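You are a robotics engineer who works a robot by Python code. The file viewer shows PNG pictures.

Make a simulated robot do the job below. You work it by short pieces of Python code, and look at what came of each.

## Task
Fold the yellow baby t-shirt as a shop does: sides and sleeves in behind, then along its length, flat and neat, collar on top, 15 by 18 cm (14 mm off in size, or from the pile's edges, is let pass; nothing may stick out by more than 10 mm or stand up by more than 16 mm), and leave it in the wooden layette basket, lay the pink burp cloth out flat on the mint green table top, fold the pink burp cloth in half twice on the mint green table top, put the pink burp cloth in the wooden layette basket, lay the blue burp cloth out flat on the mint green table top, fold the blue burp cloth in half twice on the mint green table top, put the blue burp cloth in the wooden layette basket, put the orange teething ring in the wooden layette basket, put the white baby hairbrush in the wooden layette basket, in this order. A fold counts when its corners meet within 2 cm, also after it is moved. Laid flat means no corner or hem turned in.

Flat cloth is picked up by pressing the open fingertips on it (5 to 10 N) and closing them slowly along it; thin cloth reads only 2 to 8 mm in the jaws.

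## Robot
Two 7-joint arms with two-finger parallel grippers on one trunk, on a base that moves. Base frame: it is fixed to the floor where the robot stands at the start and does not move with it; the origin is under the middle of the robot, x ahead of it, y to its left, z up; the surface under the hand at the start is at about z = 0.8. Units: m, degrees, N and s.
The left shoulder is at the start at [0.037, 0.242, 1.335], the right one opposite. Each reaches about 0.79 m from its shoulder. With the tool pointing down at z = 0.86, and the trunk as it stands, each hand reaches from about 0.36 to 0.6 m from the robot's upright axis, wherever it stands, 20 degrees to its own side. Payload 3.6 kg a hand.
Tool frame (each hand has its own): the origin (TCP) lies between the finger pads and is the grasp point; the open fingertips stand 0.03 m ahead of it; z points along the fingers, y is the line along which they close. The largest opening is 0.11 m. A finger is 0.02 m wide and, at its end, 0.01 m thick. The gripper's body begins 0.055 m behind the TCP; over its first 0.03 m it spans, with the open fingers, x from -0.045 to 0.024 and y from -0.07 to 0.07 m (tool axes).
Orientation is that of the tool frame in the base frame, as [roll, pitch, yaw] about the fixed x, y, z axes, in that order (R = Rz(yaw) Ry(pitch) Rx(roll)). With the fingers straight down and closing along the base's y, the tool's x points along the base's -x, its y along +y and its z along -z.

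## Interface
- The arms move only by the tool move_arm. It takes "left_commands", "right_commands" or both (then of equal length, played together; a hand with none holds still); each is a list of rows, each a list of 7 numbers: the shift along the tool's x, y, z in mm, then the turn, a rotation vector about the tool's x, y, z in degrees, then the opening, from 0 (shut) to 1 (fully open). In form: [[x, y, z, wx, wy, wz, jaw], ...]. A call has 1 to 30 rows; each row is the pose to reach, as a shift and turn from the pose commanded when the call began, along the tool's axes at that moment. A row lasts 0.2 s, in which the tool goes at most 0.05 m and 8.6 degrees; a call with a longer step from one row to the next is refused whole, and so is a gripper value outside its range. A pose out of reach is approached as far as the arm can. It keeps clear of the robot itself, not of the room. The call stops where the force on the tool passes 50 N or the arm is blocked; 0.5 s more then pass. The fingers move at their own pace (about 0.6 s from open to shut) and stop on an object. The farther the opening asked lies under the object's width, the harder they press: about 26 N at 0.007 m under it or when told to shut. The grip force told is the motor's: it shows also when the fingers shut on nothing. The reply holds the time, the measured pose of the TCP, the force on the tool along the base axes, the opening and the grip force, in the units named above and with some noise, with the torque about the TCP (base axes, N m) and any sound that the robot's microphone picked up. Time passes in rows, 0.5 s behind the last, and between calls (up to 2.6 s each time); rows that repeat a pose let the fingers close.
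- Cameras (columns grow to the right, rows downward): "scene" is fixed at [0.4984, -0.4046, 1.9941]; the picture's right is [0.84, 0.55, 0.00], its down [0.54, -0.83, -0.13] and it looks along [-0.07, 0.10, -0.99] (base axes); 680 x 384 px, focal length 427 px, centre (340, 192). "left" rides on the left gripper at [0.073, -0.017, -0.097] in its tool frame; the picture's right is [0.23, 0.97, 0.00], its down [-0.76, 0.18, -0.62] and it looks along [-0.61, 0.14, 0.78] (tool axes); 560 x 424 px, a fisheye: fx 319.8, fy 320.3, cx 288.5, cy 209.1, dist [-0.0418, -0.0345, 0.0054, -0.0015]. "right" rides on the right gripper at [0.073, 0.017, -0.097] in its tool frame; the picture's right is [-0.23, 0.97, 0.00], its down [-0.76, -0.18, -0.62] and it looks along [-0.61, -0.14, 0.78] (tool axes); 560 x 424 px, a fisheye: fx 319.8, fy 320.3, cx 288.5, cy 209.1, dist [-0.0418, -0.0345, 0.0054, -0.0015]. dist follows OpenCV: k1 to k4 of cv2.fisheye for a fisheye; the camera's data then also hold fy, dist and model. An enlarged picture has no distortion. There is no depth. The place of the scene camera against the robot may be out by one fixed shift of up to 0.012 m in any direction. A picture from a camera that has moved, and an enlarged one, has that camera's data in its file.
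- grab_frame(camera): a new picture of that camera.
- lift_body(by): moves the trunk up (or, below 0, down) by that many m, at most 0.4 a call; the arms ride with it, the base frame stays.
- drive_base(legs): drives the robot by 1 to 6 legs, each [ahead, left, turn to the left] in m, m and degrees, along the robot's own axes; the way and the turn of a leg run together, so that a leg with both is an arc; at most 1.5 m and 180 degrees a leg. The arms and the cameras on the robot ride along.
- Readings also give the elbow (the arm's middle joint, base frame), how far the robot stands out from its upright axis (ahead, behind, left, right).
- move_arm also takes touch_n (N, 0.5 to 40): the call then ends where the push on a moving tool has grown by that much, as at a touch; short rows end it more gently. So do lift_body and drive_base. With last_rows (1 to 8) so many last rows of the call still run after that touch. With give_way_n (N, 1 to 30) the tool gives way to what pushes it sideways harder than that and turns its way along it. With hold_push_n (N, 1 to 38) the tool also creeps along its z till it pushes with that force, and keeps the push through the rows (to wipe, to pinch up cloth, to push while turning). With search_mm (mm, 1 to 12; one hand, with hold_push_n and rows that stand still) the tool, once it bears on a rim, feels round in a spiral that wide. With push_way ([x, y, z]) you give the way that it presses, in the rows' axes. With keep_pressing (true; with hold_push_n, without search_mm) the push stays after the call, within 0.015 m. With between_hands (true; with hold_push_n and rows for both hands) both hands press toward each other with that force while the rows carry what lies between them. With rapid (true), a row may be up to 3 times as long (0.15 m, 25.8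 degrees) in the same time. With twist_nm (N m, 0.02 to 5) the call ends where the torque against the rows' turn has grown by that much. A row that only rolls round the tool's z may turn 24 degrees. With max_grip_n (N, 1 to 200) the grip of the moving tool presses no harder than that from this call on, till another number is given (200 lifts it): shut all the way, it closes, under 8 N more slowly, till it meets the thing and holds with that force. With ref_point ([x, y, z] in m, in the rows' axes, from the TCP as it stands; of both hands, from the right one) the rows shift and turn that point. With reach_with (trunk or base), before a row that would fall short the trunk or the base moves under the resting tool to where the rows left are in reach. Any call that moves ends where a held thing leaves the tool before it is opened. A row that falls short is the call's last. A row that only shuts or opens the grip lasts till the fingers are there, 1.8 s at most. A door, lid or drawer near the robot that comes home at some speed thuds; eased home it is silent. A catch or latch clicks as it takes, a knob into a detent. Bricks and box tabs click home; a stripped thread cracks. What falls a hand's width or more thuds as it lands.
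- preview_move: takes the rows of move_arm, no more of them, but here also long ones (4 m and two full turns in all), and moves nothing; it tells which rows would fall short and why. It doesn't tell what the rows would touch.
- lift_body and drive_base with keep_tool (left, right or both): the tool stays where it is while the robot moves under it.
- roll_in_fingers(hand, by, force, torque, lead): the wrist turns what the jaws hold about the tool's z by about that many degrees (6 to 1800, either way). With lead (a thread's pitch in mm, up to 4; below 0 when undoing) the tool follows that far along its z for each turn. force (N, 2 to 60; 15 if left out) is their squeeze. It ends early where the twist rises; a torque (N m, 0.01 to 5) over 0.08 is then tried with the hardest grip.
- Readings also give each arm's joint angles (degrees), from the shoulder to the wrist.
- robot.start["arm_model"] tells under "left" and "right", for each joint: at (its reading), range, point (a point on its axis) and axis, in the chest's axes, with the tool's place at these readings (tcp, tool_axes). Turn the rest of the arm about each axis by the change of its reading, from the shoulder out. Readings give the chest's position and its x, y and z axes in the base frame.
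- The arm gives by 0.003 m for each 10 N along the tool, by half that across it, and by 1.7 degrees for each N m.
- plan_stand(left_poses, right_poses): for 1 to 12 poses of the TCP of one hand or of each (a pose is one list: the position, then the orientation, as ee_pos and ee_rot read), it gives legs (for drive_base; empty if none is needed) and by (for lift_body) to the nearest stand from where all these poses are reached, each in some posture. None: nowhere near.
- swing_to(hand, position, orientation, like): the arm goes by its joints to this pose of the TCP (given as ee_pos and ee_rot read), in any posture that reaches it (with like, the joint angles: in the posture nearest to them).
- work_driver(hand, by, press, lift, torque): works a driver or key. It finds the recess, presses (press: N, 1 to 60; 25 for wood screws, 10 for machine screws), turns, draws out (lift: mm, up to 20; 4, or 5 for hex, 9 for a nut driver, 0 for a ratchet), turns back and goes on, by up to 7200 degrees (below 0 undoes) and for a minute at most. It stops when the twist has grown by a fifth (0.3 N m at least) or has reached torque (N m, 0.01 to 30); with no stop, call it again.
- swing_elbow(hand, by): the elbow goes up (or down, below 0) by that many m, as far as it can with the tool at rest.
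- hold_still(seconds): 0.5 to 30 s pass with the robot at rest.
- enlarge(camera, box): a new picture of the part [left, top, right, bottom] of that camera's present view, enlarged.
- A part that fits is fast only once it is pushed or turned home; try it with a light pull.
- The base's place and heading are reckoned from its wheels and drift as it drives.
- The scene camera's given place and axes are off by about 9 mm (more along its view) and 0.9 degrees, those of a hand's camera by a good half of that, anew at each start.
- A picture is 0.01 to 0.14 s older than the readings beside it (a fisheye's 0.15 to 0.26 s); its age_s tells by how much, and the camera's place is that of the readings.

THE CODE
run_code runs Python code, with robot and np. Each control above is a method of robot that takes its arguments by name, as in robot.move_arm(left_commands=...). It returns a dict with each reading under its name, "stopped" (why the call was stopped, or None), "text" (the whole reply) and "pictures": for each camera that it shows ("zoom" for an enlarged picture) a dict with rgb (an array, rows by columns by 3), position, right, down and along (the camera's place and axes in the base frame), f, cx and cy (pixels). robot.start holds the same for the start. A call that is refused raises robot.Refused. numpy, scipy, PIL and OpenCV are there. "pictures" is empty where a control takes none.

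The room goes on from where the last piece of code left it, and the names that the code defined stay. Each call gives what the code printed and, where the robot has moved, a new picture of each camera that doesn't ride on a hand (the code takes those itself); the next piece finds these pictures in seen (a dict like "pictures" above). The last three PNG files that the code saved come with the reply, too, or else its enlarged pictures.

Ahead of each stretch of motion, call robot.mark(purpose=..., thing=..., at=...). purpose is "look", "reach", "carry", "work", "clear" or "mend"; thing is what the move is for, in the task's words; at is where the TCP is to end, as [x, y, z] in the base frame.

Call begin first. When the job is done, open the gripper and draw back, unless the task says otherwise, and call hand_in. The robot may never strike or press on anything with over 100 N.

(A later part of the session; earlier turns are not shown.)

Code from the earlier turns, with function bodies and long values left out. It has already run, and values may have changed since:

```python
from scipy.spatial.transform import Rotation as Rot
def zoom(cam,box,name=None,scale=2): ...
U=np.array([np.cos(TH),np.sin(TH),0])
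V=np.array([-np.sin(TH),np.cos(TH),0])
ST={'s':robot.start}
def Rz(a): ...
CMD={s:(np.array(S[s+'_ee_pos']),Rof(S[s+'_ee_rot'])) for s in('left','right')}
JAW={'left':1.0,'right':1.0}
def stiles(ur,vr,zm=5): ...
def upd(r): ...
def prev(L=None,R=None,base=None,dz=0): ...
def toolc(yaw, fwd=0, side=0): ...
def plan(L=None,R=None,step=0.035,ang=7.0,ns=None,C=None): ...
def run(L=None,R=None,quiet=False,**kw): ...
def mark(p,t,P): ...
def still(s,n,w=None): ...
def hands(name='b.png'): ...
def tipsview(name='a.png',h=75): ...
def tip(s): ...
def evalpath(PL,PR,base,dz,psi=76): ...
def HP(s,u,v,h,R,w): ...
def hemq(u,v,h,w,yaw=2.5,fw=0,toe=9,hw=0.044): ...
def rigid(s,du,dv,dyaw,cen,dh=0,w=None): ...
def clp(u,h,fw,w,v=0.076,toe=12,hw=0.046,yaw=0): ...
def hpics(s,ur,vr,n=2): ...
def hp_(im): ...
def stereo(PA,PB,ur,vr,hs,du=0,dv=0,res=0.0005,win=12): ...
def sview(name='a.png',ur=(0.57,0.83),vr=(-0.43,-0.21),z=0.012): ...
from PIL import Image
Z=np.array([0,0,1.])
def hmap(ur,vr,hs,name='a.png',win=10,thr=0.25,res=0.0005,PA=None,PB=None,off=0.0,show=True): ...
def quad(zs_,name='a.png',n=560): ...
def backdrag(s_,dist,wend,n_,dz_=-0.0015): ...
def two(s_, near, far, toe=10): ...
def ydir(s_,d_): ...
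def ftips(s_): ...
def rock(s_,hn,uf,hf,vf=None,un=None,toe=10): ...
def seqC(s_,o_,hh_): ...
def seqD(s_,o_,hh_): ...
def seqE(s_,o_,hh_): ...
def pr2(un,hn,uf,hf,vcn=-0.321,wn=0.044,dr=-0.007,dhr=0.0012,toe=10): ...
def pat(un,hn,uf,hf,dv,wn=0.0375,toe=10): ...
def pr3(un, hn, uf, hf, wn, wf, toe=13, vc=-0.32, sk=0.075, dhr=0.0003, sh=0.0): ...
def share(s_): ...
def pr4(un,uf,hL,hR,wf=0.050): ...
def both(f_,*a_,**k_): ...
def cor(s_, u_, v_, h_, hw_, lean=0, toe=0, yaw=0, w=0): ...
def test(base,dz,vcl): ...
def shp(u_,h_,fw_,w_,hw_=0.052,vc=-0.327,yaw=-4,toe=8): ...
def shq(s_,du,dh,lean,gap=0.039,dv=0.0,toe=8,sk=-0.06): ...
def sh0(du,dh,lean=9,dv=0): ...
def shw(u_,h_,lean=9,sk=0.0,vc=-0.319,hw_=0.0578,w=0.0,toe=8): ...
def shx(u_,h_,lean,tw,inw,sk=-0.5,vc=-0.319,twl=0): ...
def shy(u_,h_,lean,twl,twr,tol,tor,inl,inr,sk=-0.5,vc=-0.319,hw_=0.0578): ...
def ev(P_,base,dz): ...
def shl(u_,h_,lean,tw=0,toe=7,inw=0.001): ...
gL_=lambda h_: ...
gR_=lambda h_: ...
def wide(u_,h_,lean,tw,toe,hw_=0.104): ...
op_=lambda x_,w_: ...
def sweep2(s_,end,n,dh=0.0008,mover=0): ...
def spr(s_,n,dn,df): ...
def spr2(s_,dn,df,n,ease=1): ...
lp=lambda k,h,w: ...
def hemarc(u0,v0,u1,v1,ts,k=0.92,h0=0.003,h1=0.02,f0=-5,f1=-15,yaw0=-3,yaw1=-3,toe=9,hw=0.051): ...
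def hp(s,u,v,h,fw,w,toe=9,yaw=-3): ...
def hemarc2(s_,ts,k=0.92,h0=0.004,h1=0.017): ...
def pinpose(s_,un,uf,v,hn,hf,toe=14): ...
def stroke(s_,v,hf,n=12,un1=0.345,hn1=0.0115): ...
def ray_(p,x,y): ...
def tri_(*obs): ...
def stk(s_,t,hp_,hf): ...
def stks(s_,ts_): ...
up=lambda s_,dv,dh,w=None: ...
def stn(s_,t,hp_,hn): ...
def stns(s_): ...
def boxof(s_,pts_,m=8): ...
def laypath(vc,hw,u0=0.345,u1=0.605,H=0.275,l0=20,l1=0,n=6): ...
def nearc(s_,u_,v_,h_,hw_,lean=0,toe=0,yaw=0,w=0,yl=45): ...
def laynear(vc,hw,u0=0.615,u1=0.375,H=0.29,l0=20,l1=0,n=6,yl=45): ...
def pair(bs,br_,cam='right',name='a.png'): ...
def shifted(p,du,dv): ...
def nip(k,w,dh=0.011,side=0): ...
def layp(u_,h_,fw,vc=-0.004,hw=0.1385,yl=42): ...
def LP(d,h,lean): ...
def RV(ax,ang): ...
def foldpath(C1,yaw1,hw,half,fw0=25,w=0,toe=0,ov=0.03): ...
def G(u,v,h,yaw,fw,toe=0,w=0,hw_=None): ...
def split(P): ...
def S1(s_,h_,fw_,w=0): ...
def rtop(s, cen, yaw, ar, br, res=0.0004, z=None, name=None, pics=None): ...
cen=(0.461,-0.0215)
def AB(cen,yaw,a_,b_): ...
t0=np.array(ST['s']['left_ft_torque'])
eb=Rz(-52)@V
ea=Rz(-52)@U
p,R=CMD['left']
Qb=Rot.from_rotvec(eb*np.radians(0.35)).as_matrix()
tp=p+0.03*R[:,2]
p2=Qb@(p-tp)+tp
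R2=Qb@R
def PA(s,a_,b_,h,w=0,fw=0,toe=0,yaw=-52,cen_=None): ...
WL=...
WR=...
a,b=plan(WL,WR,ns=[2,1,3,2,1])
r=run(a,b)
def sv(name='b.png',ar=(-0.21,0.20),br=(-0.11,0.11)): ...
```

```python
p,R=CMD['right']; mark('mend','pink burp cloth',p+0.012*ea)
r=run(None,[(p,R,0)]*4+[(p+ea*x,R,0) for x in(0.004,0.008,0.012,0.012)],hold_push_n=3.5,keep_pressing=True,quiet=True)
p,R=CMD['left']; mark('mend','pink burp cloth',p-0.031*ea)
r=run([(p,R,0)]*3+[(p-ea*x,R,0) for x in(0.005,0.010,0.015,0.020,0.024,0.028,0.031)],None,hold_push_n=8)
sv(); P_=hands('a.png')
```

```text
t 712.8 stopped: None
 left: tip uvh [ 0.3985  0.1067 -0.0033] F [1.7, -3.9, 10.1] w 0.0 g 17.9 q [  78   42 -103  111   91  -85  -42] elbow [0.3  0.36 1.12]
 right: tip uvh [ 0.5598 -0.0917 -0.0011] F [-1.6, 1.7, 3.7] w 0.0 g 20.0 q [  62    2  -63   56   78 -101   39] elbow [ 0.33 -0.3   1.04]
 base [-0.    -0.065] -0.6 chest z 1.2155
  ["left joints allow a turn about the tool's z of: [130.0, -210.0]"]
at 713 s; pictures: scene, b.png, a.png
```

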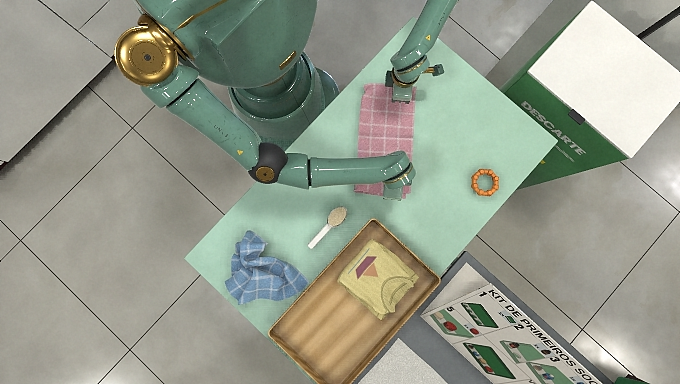

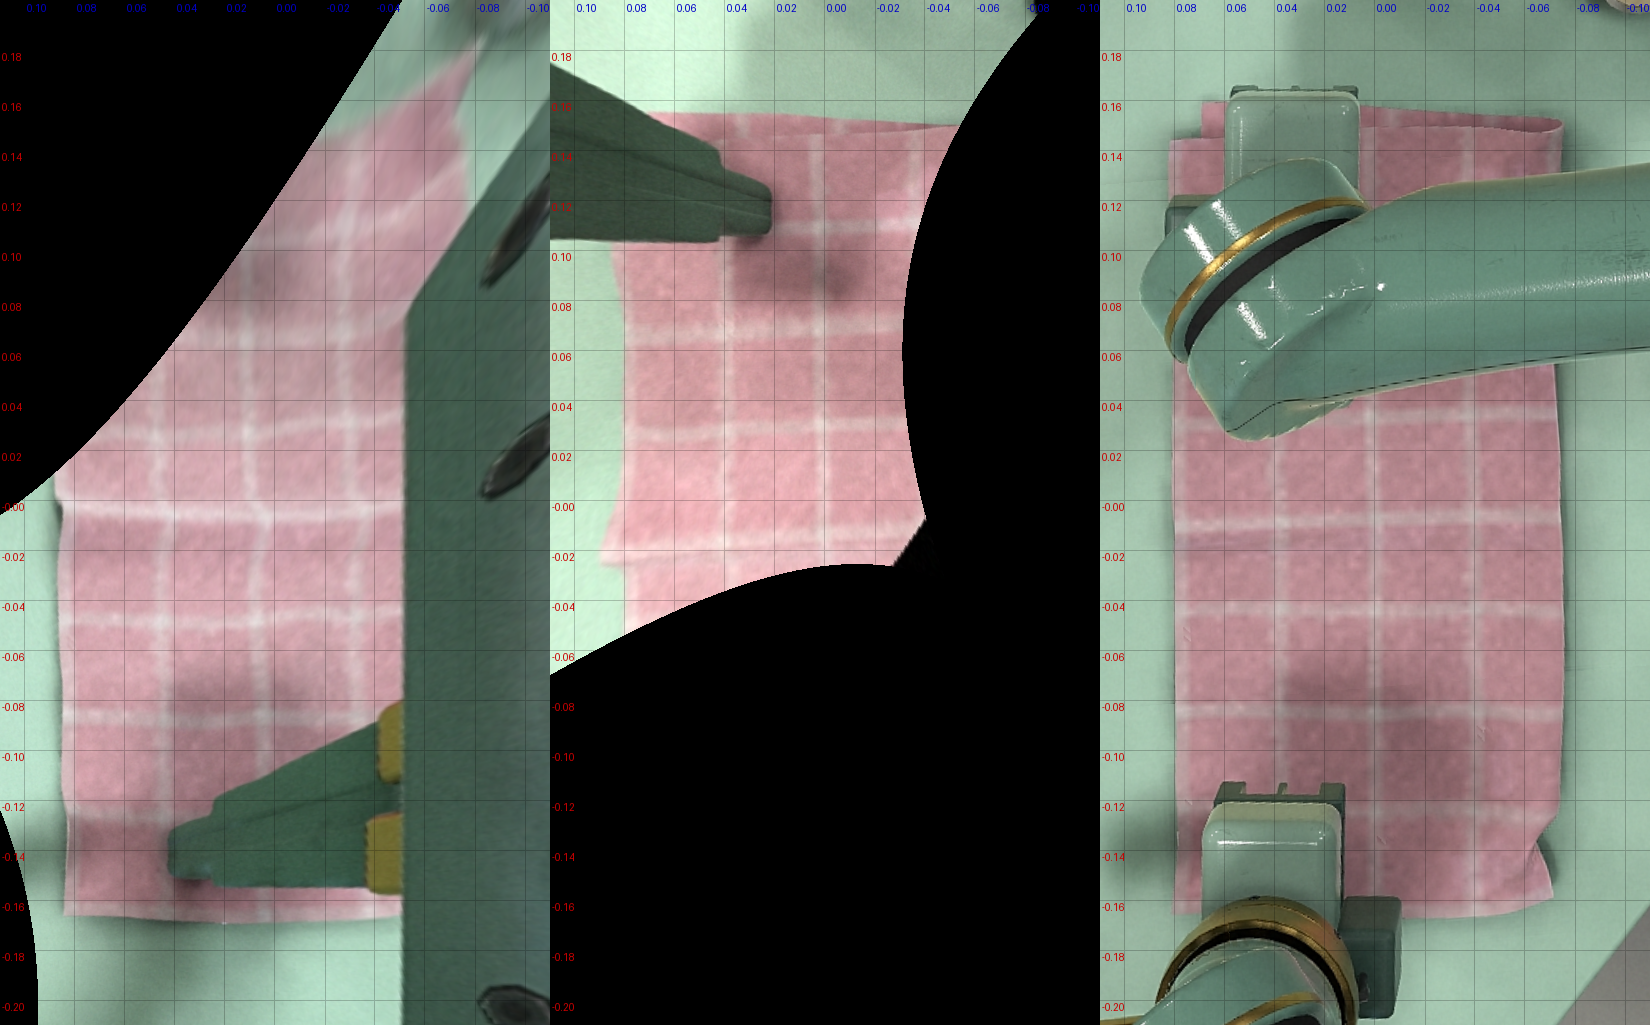

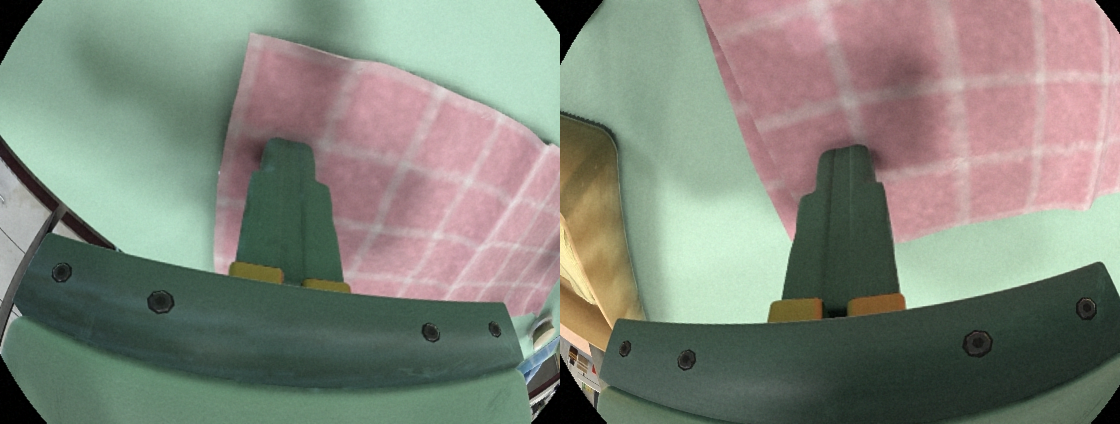

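```python
p,R=CMD['left']; mark('mend','pink burp cloth',p+0.012*ea)
r=run([(p+ea*x,R,0) for x in(0.002,0.005,0.008,0.011,0.013,0.013)],None,hold_push_n=10,keep_pressing=True)
sv(); z=zoom('left',[180,10,330,160],'a.png',1.5)
```

```text
t 714.2 stopped: None
 left: tip uvh [ 0.405   0.0986 -0.0033] F [-1.5, 1.5, 9.3] w 0.0 g 17.5 q [  78   40 -103  109   92  -85  -42] elbow [0.31 0.35 1.12]
 right: tip uvh [ 0.5602 -0.0921 -0.0012] F [-1.4, 0.7, 4.0] w 0.0 g 20.3 q [  62    2  -63   56   78 -101   39] elbow [ 0.33 -0.3   1.04]
 base [-0.    -0.065] -0.6 chest z 1.2155
  ["left joints allow a turn about the tool's z of: [130.0, -210.0]"]
at 714 s; pictures: scene, b.png, a.png
```

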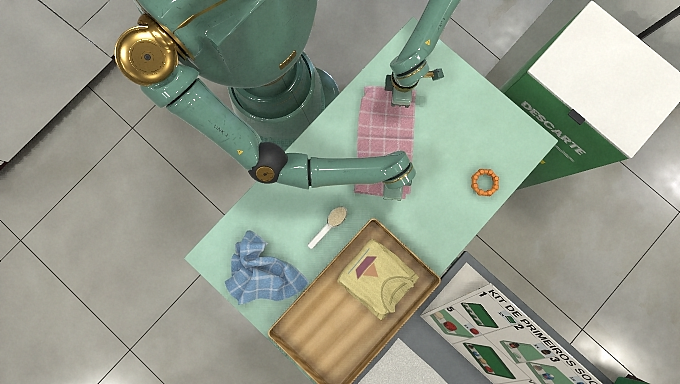

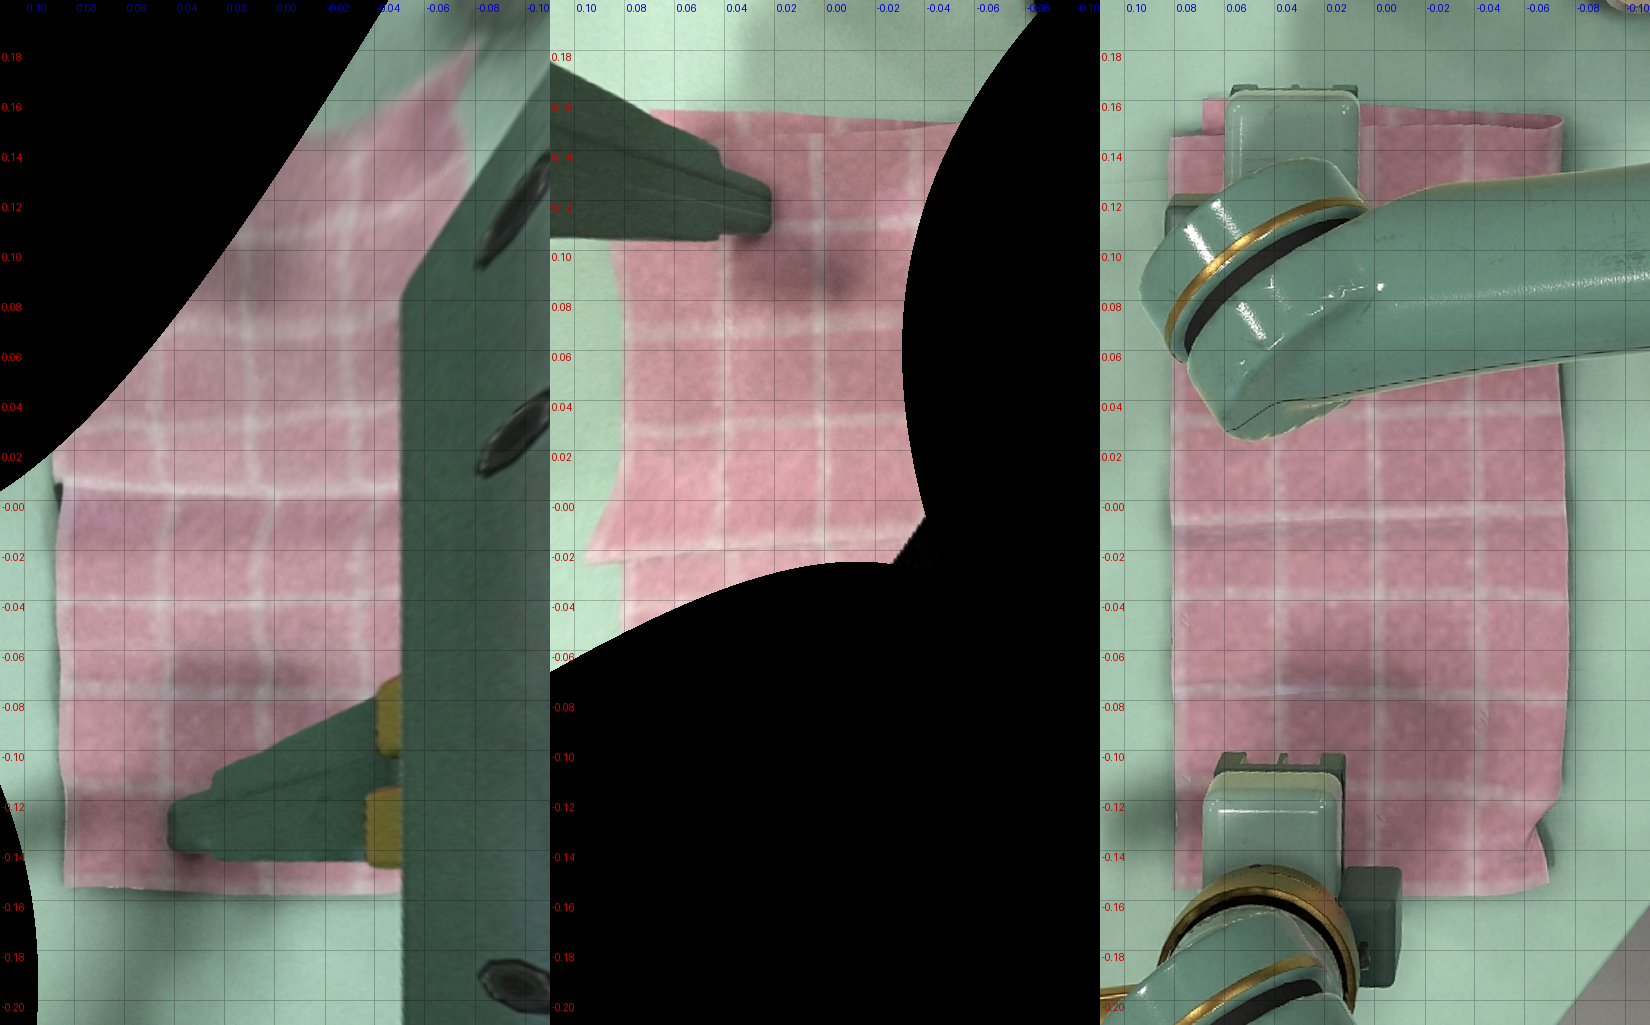

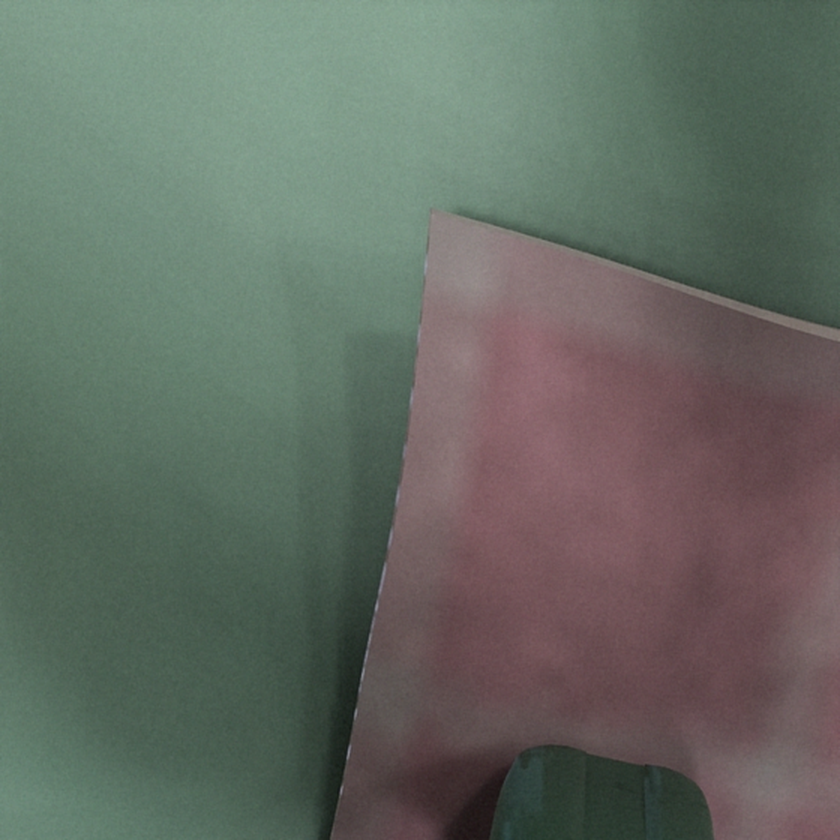

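```python
p,R=CMD['right']; dd=0.020*ea-0.013*eb; mark('mend','pink burp cloth',p+dd)
r=run(None,[(p+dd*x,R,0) for x in(0.15,0.3,0.45,0.6,0.75,0.9,1,1)],hold_push_n=3.5)
sv(); P_=hands('a.png')
```

```text
t 716.0 stopped: None
 left: tip uvh [ 0.406   0.0978 -0.0036] F [-0.5, 0.0, 10.8] w 0.0 g 17.7 q [  78   39 -103  108   92  -85  -42] elbow [0.31 0.35 1.12]
 right: tip uvh [ 0.562  -0.1154 -0.0013] F [-0.8, 2.2, 4.5] w 0.0 g 20.7 q [  61    6  -62   60   79 -102   38] elbow [ 0.33 -0.31  1.04]
 base [-0.    -0.065] -0.6 chest z 1.2156
  ["right joints allow a turn about the tool's z of: [150.0, -210.0]"]
at 716 s; pictures: scene, b.png, a.png
```

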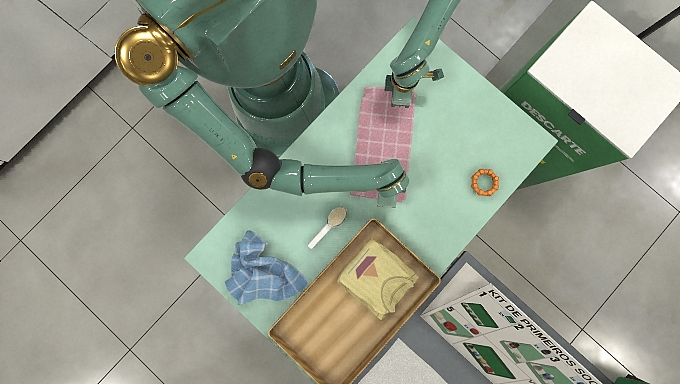

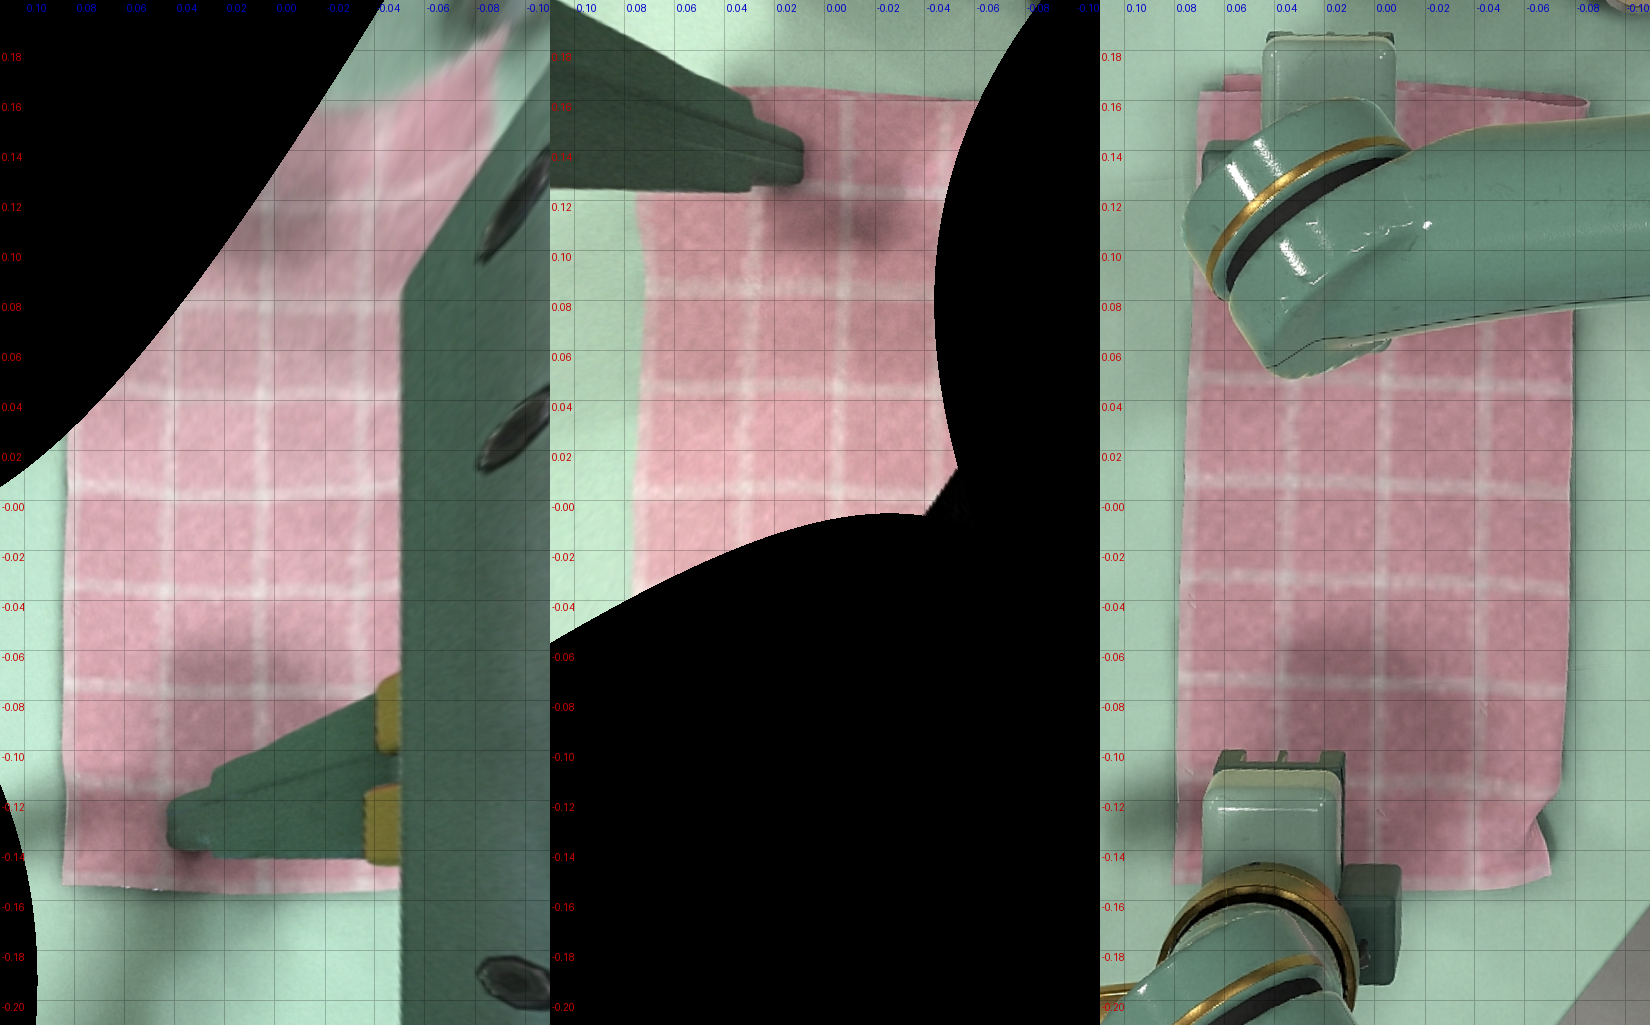

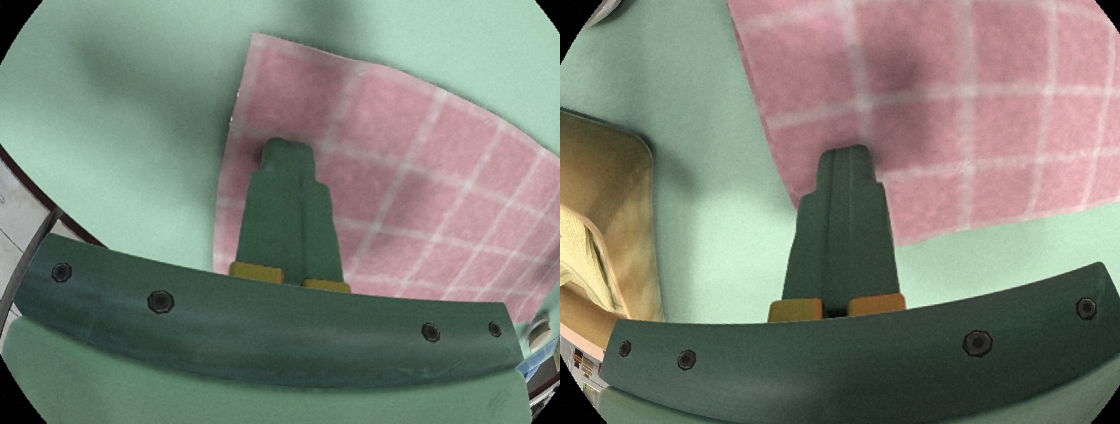

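```python
pl,Rl_=CMD['left']; pr,Rr_=CMD['right']
WL=[(pl+0.015*Z,Rl_,0),PA('left',-0.07,0.064,0.03,0.025,toe=3,yaw=-53),PA('left',0.003,0.064,0.022,0.06,toe=3,yaw=-53.5)]
WR=[(pr+0.015*Z-0.002*ea,Rr_,0),PA('right',0.10,-0.06,0.03,0.025,toe=4,yaw=-53),PA('right',0.003,-0.062,0.022,0.06,toe=3,yaw=-53.5)]
a,b=plan(WL,WR,ns=[1,3,3]); print([float(evalpath([x],[y],None,0)[1]) for x,y in zip(a,b)])
mark('reach','pink burp cloth',WL[-1][0]); r=run(a,b)
def sv(name='b.png',ar=(-0.19,0.19),br=(-0.11,0.11),yaw=-53.5):
    Image.fromarray(np.hstack([rtop('left',cen,yaw,ar,(0,br[1])),rtop('right',cen,yaw,ar,(br[0],0)),rtop('scene',(cen[0]-0.009,cen[1]+0.003),yaw,ar,br,pics=stiles((cen[0]-0.2,cen[0]+0.2),(cen[1]-0.22,cen[1]+0.22),5))])).save(name)
sv(); zs=[zoom('left',[20,45,110,135]),zoom('left',[450,130,540,220])]; quad(zs,'a.png')
```

```text
[0.092, 0.066, 0.055, 0.062, 0.039, 0.036, 0.025]
!!  left off by 0.0042
t 718.0 stopped: None
 left: tip uvh [0.5134 0.0138 0.0131] F [0.1, -0.2, 0.0] w 0.06 g 0.0 q [ 80  18 -96  75 106 -88 -59] elbow [0.36 0.24 1.12]
 right: tip uvh [ 0.4142 -0.0615  0.0166] F [-0.8, 0.0, 0.2] w 0.0604 g 0.0 q [  55   10  -72   94   88 -120   78] elbow [ 0.3  -0.34  1.01]
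 base [-0.    -0.065] -0.6 chest z 1.2152
  ["left joints allow a turn about the tool's z of: [110.0, -250.0]", "right joints allow a turn about the tool's z of: [90.0, -250.0]"]
at 718 s; pictures: scene, b.png, a.png
```

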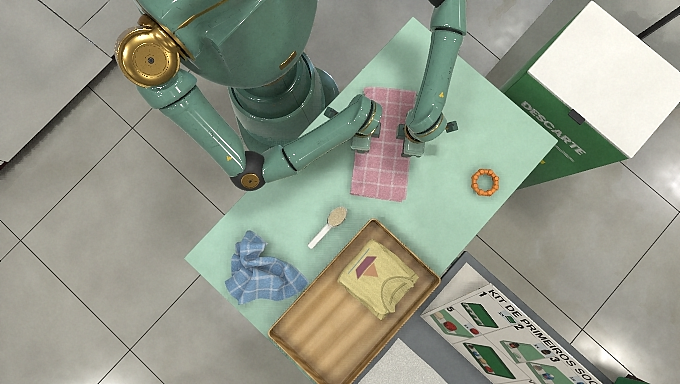

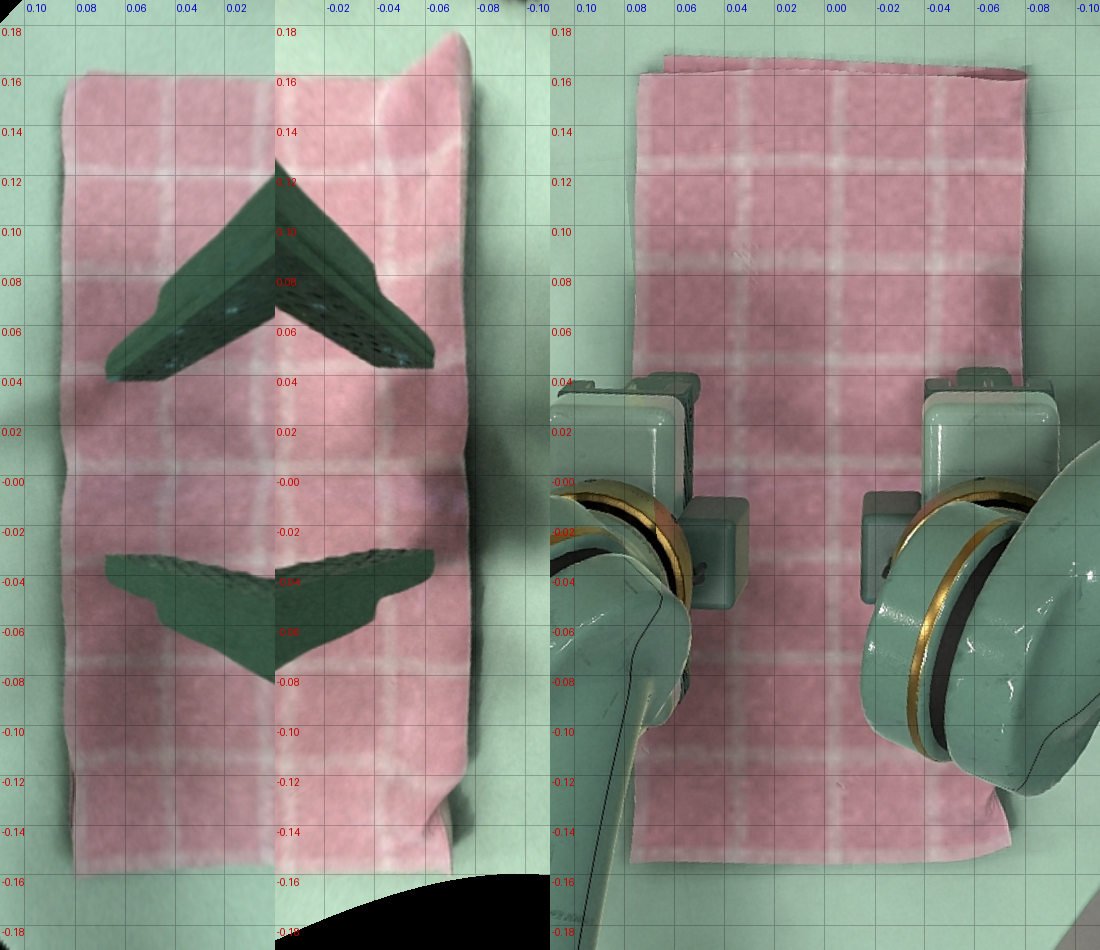

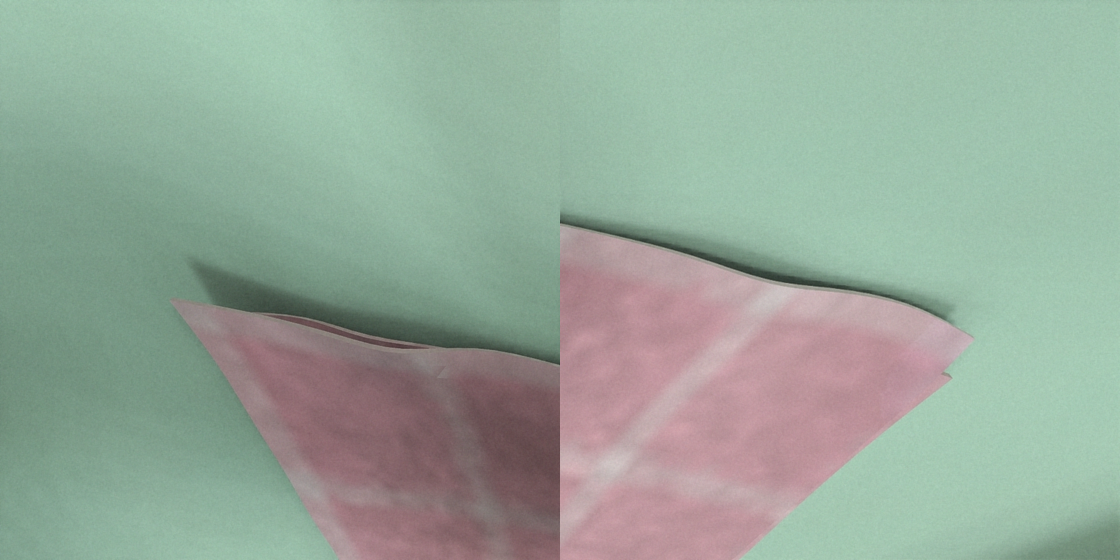

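```python
ea=Rz(-53.5)@U; eb=Rz(-53.5)@V
tq0={s:np.array(ST['s'][s+'_ft_torque']) for s in('left','right')}
WL=[PA('left',0.0005,0.066,0.004,0.06,fw=-0.6,toe=3,yaw=-53.5)]; WR=[PA('right',0.002,-0.062,0.004,0.06,toe=3,yaw=-53.5)]
a,b=plan(WL,WR,ns=[2]); mark('reach','pink burp cloth',WL[-1][0]); r=run(a,b,quiet=True)
r=run(still('left',5),still('right',5),hold_push_n=9)
def bear(r):
    for s in('left','right'):
        t_=np.array(r[s+'_ft_torque'])-tq0[s]; F_=np.array(r[s+'_ft_force']); t_=t_-np.cross(-0.03*Z,F_*[1,1,0])
        print(s,'load at a=%.4f of +-%.3f'%(-(t_@eb)/max(F_[2],1),r[s+'_width']/2+0.002))
bear(r)
```

```text
t 720.2 stopped: None
 left: tip uvh [ 0.5144  0.0177 -0.0032] F [-0.9, 0.3, 9.7] w 0.06 g 0.0 q [ 78  18 -96  72 104 -87 -61] elbow [0.36 0.24 1.11]
 right: tip uvh [ 0.412  -0.0597 -0.0017] F [-0.3, -0.5, 9.4] w 0.0604 g 0.0 q [  53   10  -72   92   84 -117   74] elbow [ 0.29 -0.33  1.  ]
 base [-0.    -0.065] -0.6 chest z 1.2153
  ["left joints allow a turn about the tool's z of: [110.0, -250.0]", "right joints allow a turn about the tool's z of: [100.0, -240.0]"]
left load at a=0.0026 of +-0.032
right load at a=-0.0020 of +-0.032
at 720 s; pictures: scene
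```

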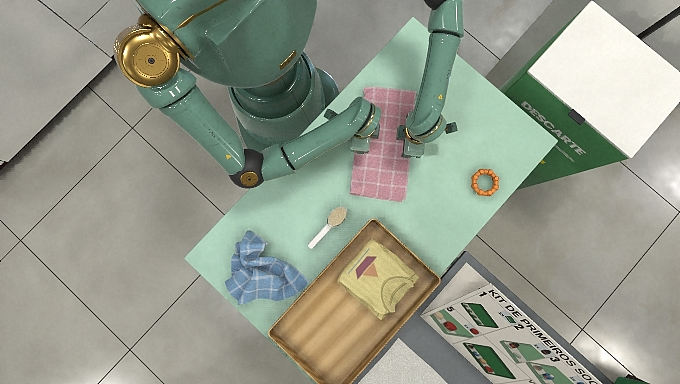

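```python
def gather(ws,dirs,F,w0=None):
    P={}
    for s,d in dirs.items():
        p,R=CMD[s]; w_0=JAW[s]*0.11; y=R[:,1]*np.sign(R[:,1]@d); y=y-Z*(y@Z)
        wl=[w_0]+list(ws); wp=list(ws)+[ws[-1]]
        P[s]=[(p+y*(w_0-max(x,0.004))/2,R,w/0.11) for w,x in zip(wl,wp)]
    return run(P.get('left'),P.get('right'),hold_push_n=F)
mark('work','pink burp cloth',CMD['left'][0]+0.028*ea)
r=gather([0.055,0.05,0.045,0.04,0.035,0.03,0.026],{'left':ea,'right':ea},9); bear(r)
sv(); tipsview('a.png',90)
```

```text
t 722.2 stopped: None
 left: tip uvh [ 0.5236  0.0045 -0.0032] F [-0.5, 1.3, 9.1] w 0.025 g 0.2 q [ 78  14 -96  67 105 -88 -62] elbow [0.36 0.22 1.11]
 right: tip uvh [ 0.4214 -0.0722 -0.0018] F [-1.0, 0.7, 8.7] w 0.025 g 0.5 q [  53   12  -71   92   84 -116   72] elbow [ 0.29 -0.34  1.  ]
 base [-0.    -0.065] -0.6 chest z 1.2153
  ["left joints allow a turn about the tool's z of: [110.0, -250.0]", "right joints allow a turn about the tool's z of: [100.0, -240.0]"]
left load at a=0.0041 of +-0.015
right load at a=-0.0056 of +-0.015
at 722 s; pictures: scene, b.png, a.png
```

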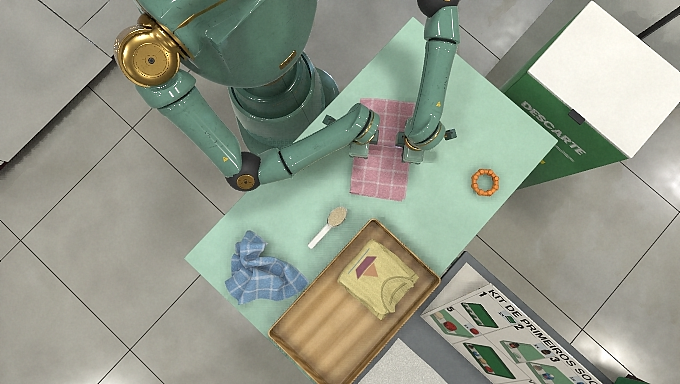

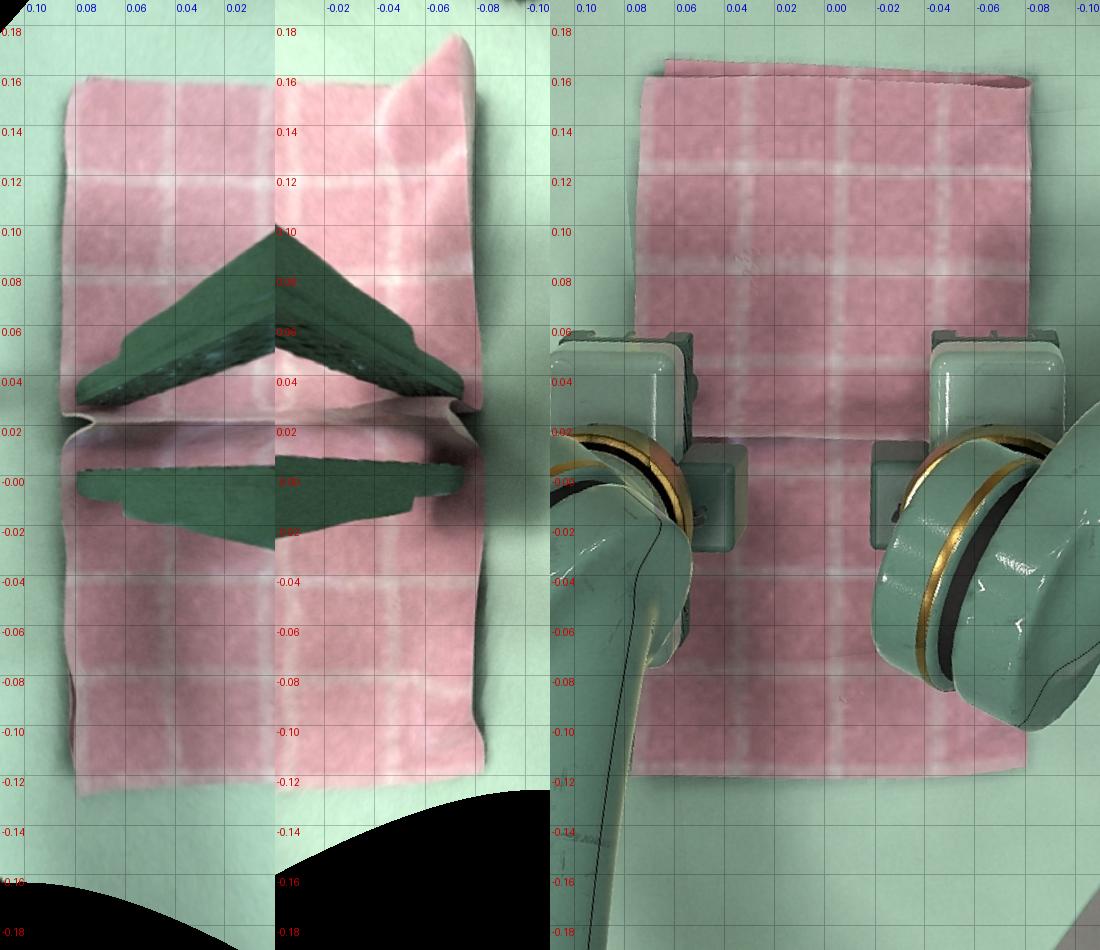

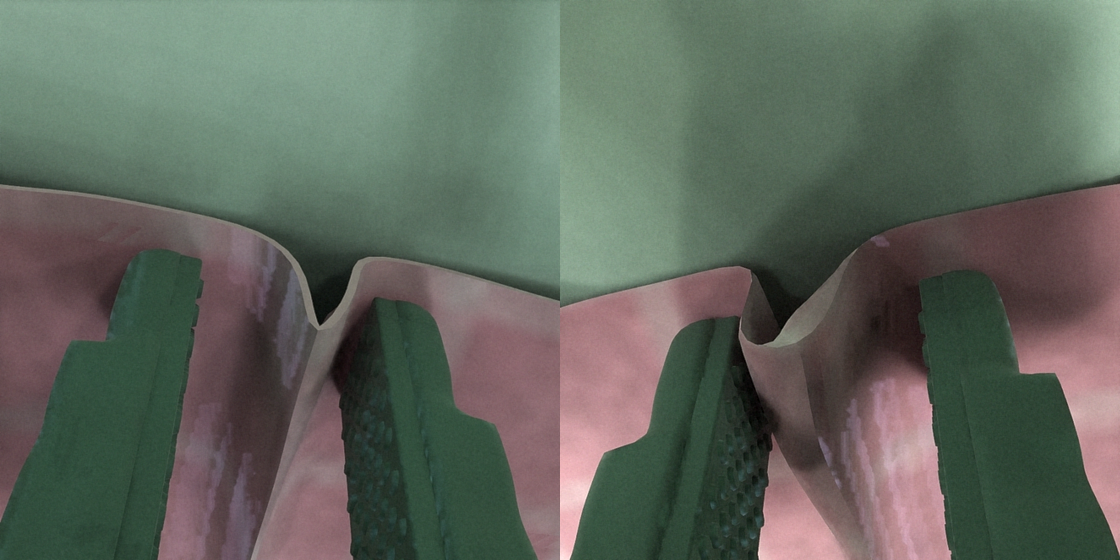

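```python
JAW['left']=JAW['right']=0.025/0.11
mark('work','pink burp cloth',CMD['left'][0]+0.011*ea)
r=gather([0.021,0.016,0.012,0.0,0.0],{'left':ea,'right':ea},8)
sv(); tipsview('a.png',90)
```

```text
t 728.4 stopped: None
 left: tip uvh [ 0.5303 -0.0045 -0.0032] F [0.0, -0.6, 8.2] w 0.004 g 10.4 q [ 78  12 -95  63 106 -88 -63] elbow [0.36 0.21 1.11]
 right: tip uvh [ 0.428  -0.0812 -0.0017] F [-2.0, 1.3, 8.0] w 0.0041 g 10.3 q [  53   13  -70   92   85 -115   70] elbow [ 0.29 -0.35  1.01]
 base [-0.    -0.065] -0.6 chest z 1.2153
  ["left joints allow a turn about the tool's z of: [110.0, -250.0]", "right joints allow a turn about the tool's z of: [100.0, -240.0]"]
at 729 s; pictures: scene, b.png, a.png
```

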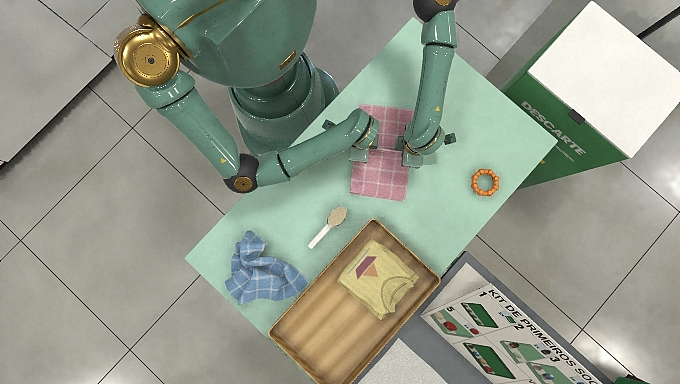

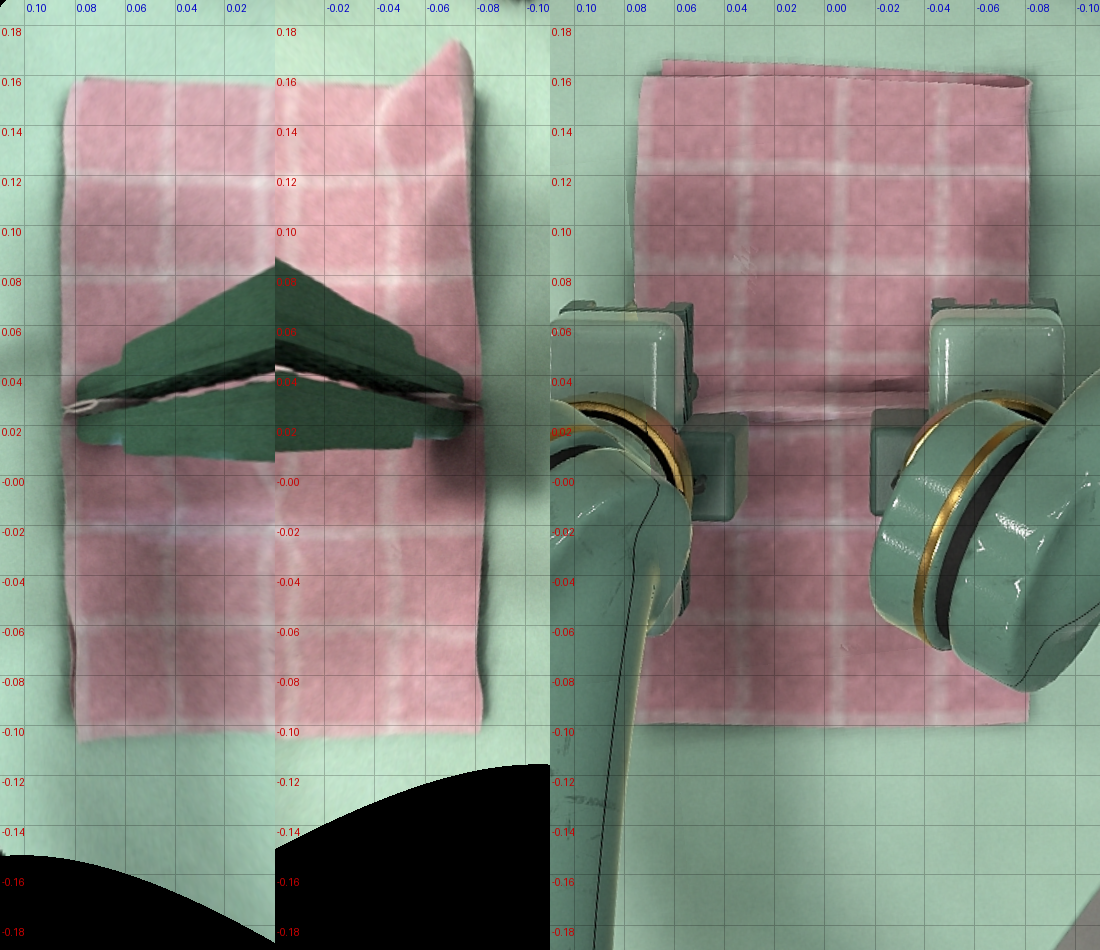

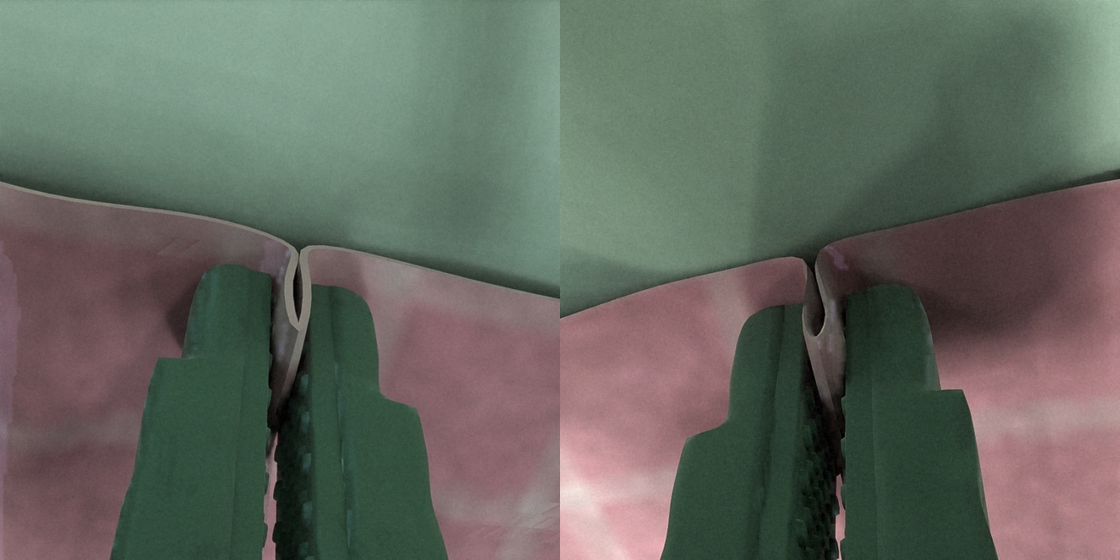

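```python
tl,tr=tip('left'),tip('right'); cc=(tl[:2]+tr[:2])/2; dv=tl[:2]-tr[:2]; hw2=np.linalg.norm(dv)/2; y0=np.degrees(np.arctan2(-dv[0],dv[1])); print(cc,hw2,y0)
def G2(u,v,h,yaw,fw,w=0): return G(u,v,h,yaw,fw,3,w,hw2)
P=[G2(cc[0],cc[1],0.014,y0,0),G2(cc[0],cc[1],0.06,y0,0),G2(cc[0]+0.01,cc[1],0.12,y0+6,3),G2(0.53,-0.045,0.155,-25,10),G2(0.585,-0.045,0.16,0,16)]
LAY=[G2(u_,-0.045,h_,0,f_) for u_,h_,f_ in((0.572,0.137,16),(0.54,0.123,16),(0.51,0.103,15),(0.47,0.066,12),(0.44,0.036,8),(0.422,0.017,5),(0.414,0.011,3))]
a,b=plan(*split(P),step=0.025,ang=5.5); print(len(a),evalpath(a,b,None,0),ev(LAY,None,0))
mark('work','pink burp cloth',P[-1][0][0]); r=run(a,b)
P_=hands('b.png'); zs=[zoom('left',[170,30,330,190]),zoom('right',[250,30,410,190])]; quad(zs,'a.png')
```

```text
[ 0.4792 -0.0428] 0.06392996680876699 -53.138300992846574
16 (36, np.float64(0.024), 66, np.float64(0.176)) (38.0, 0.027, 82.0, 0.165)
!!  left off by 0.0048
!!  right off by 0.0044
t 732.2 stopped: None
 left: tip uvh [0.5855 0.0186 0.1505] F [-0.1, -2.0, -0.3] w 0.0038 g 9.8 q [ 96  23 -97  85 102 -86   0] elbow [0.37 0.27 1.2 ]
 right: tip uvh [ 0.5858 -0.1081  0.1523] F [-1.1, 2.1, 0.6] w 0.0038 g 9.6 q [  69    8  -55   79   86 -123    4] elbow [ 0.35 -0.33  1.08]
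 base [-0.    -0.065] -0.6 chest z 1.2143
  ["left joints allow a turn about the tool's z of: [170.0, -190.0]", "right joints allow a turn about the tool's z of: [170.0, -170.0]"]
at 733 s; pictures: scene, b.png, a.png
```

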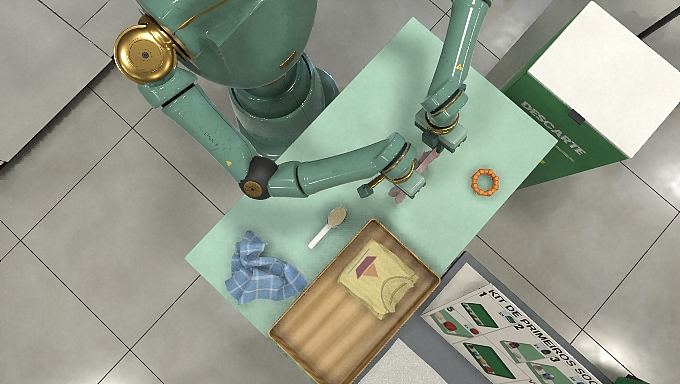

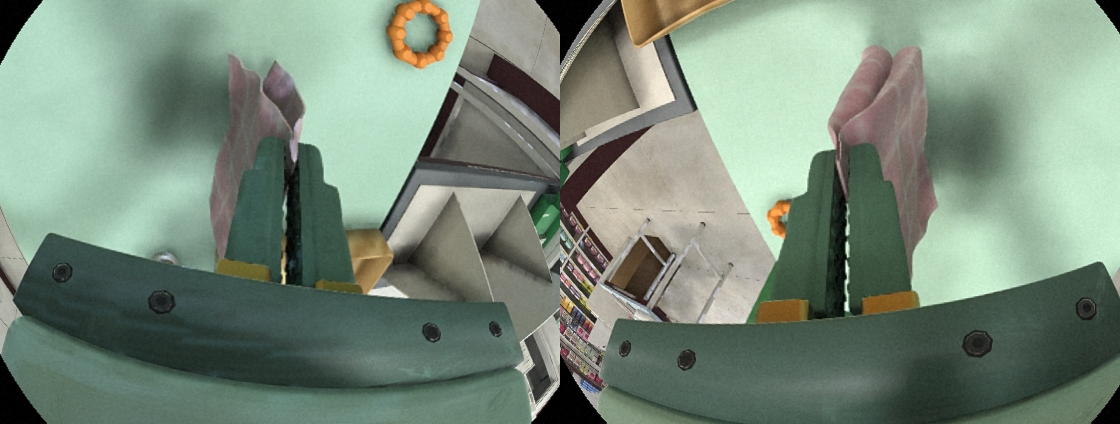

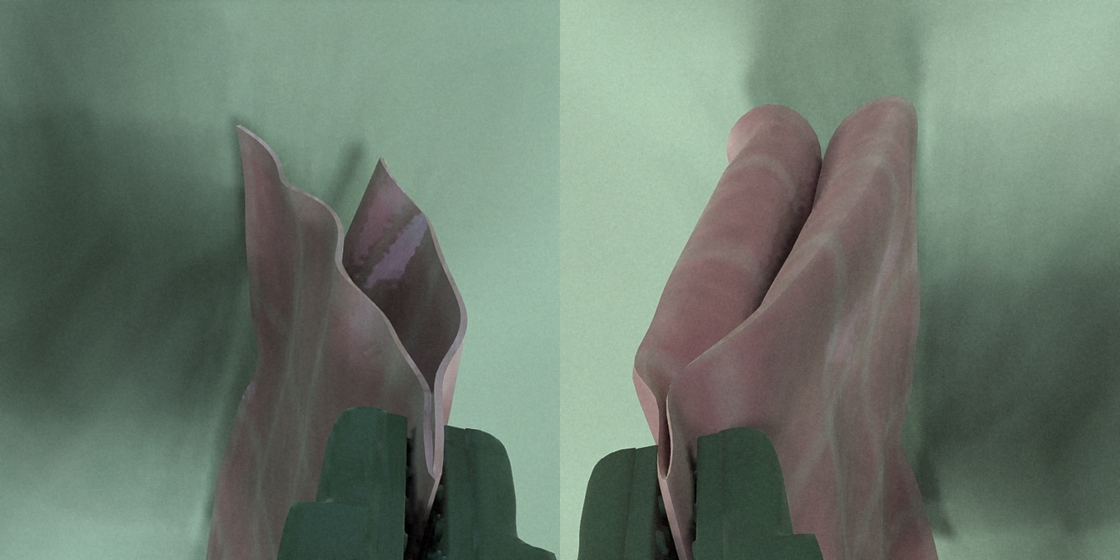

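```python
zs=[zoom('left',[215,40,315,140]),zoom('left',[170,110,290,280]),zoom('right',[300,130,420,300]),zoom('scene',[375,135,455,215])]
for z in zs: z['rgb']=np.clip((z['rgb']/255.)**0.7*255,0,255).astype(np.uint8)
quad(zs,'a.png',700)
```

```text
at 734 s; pictures: a.png
```

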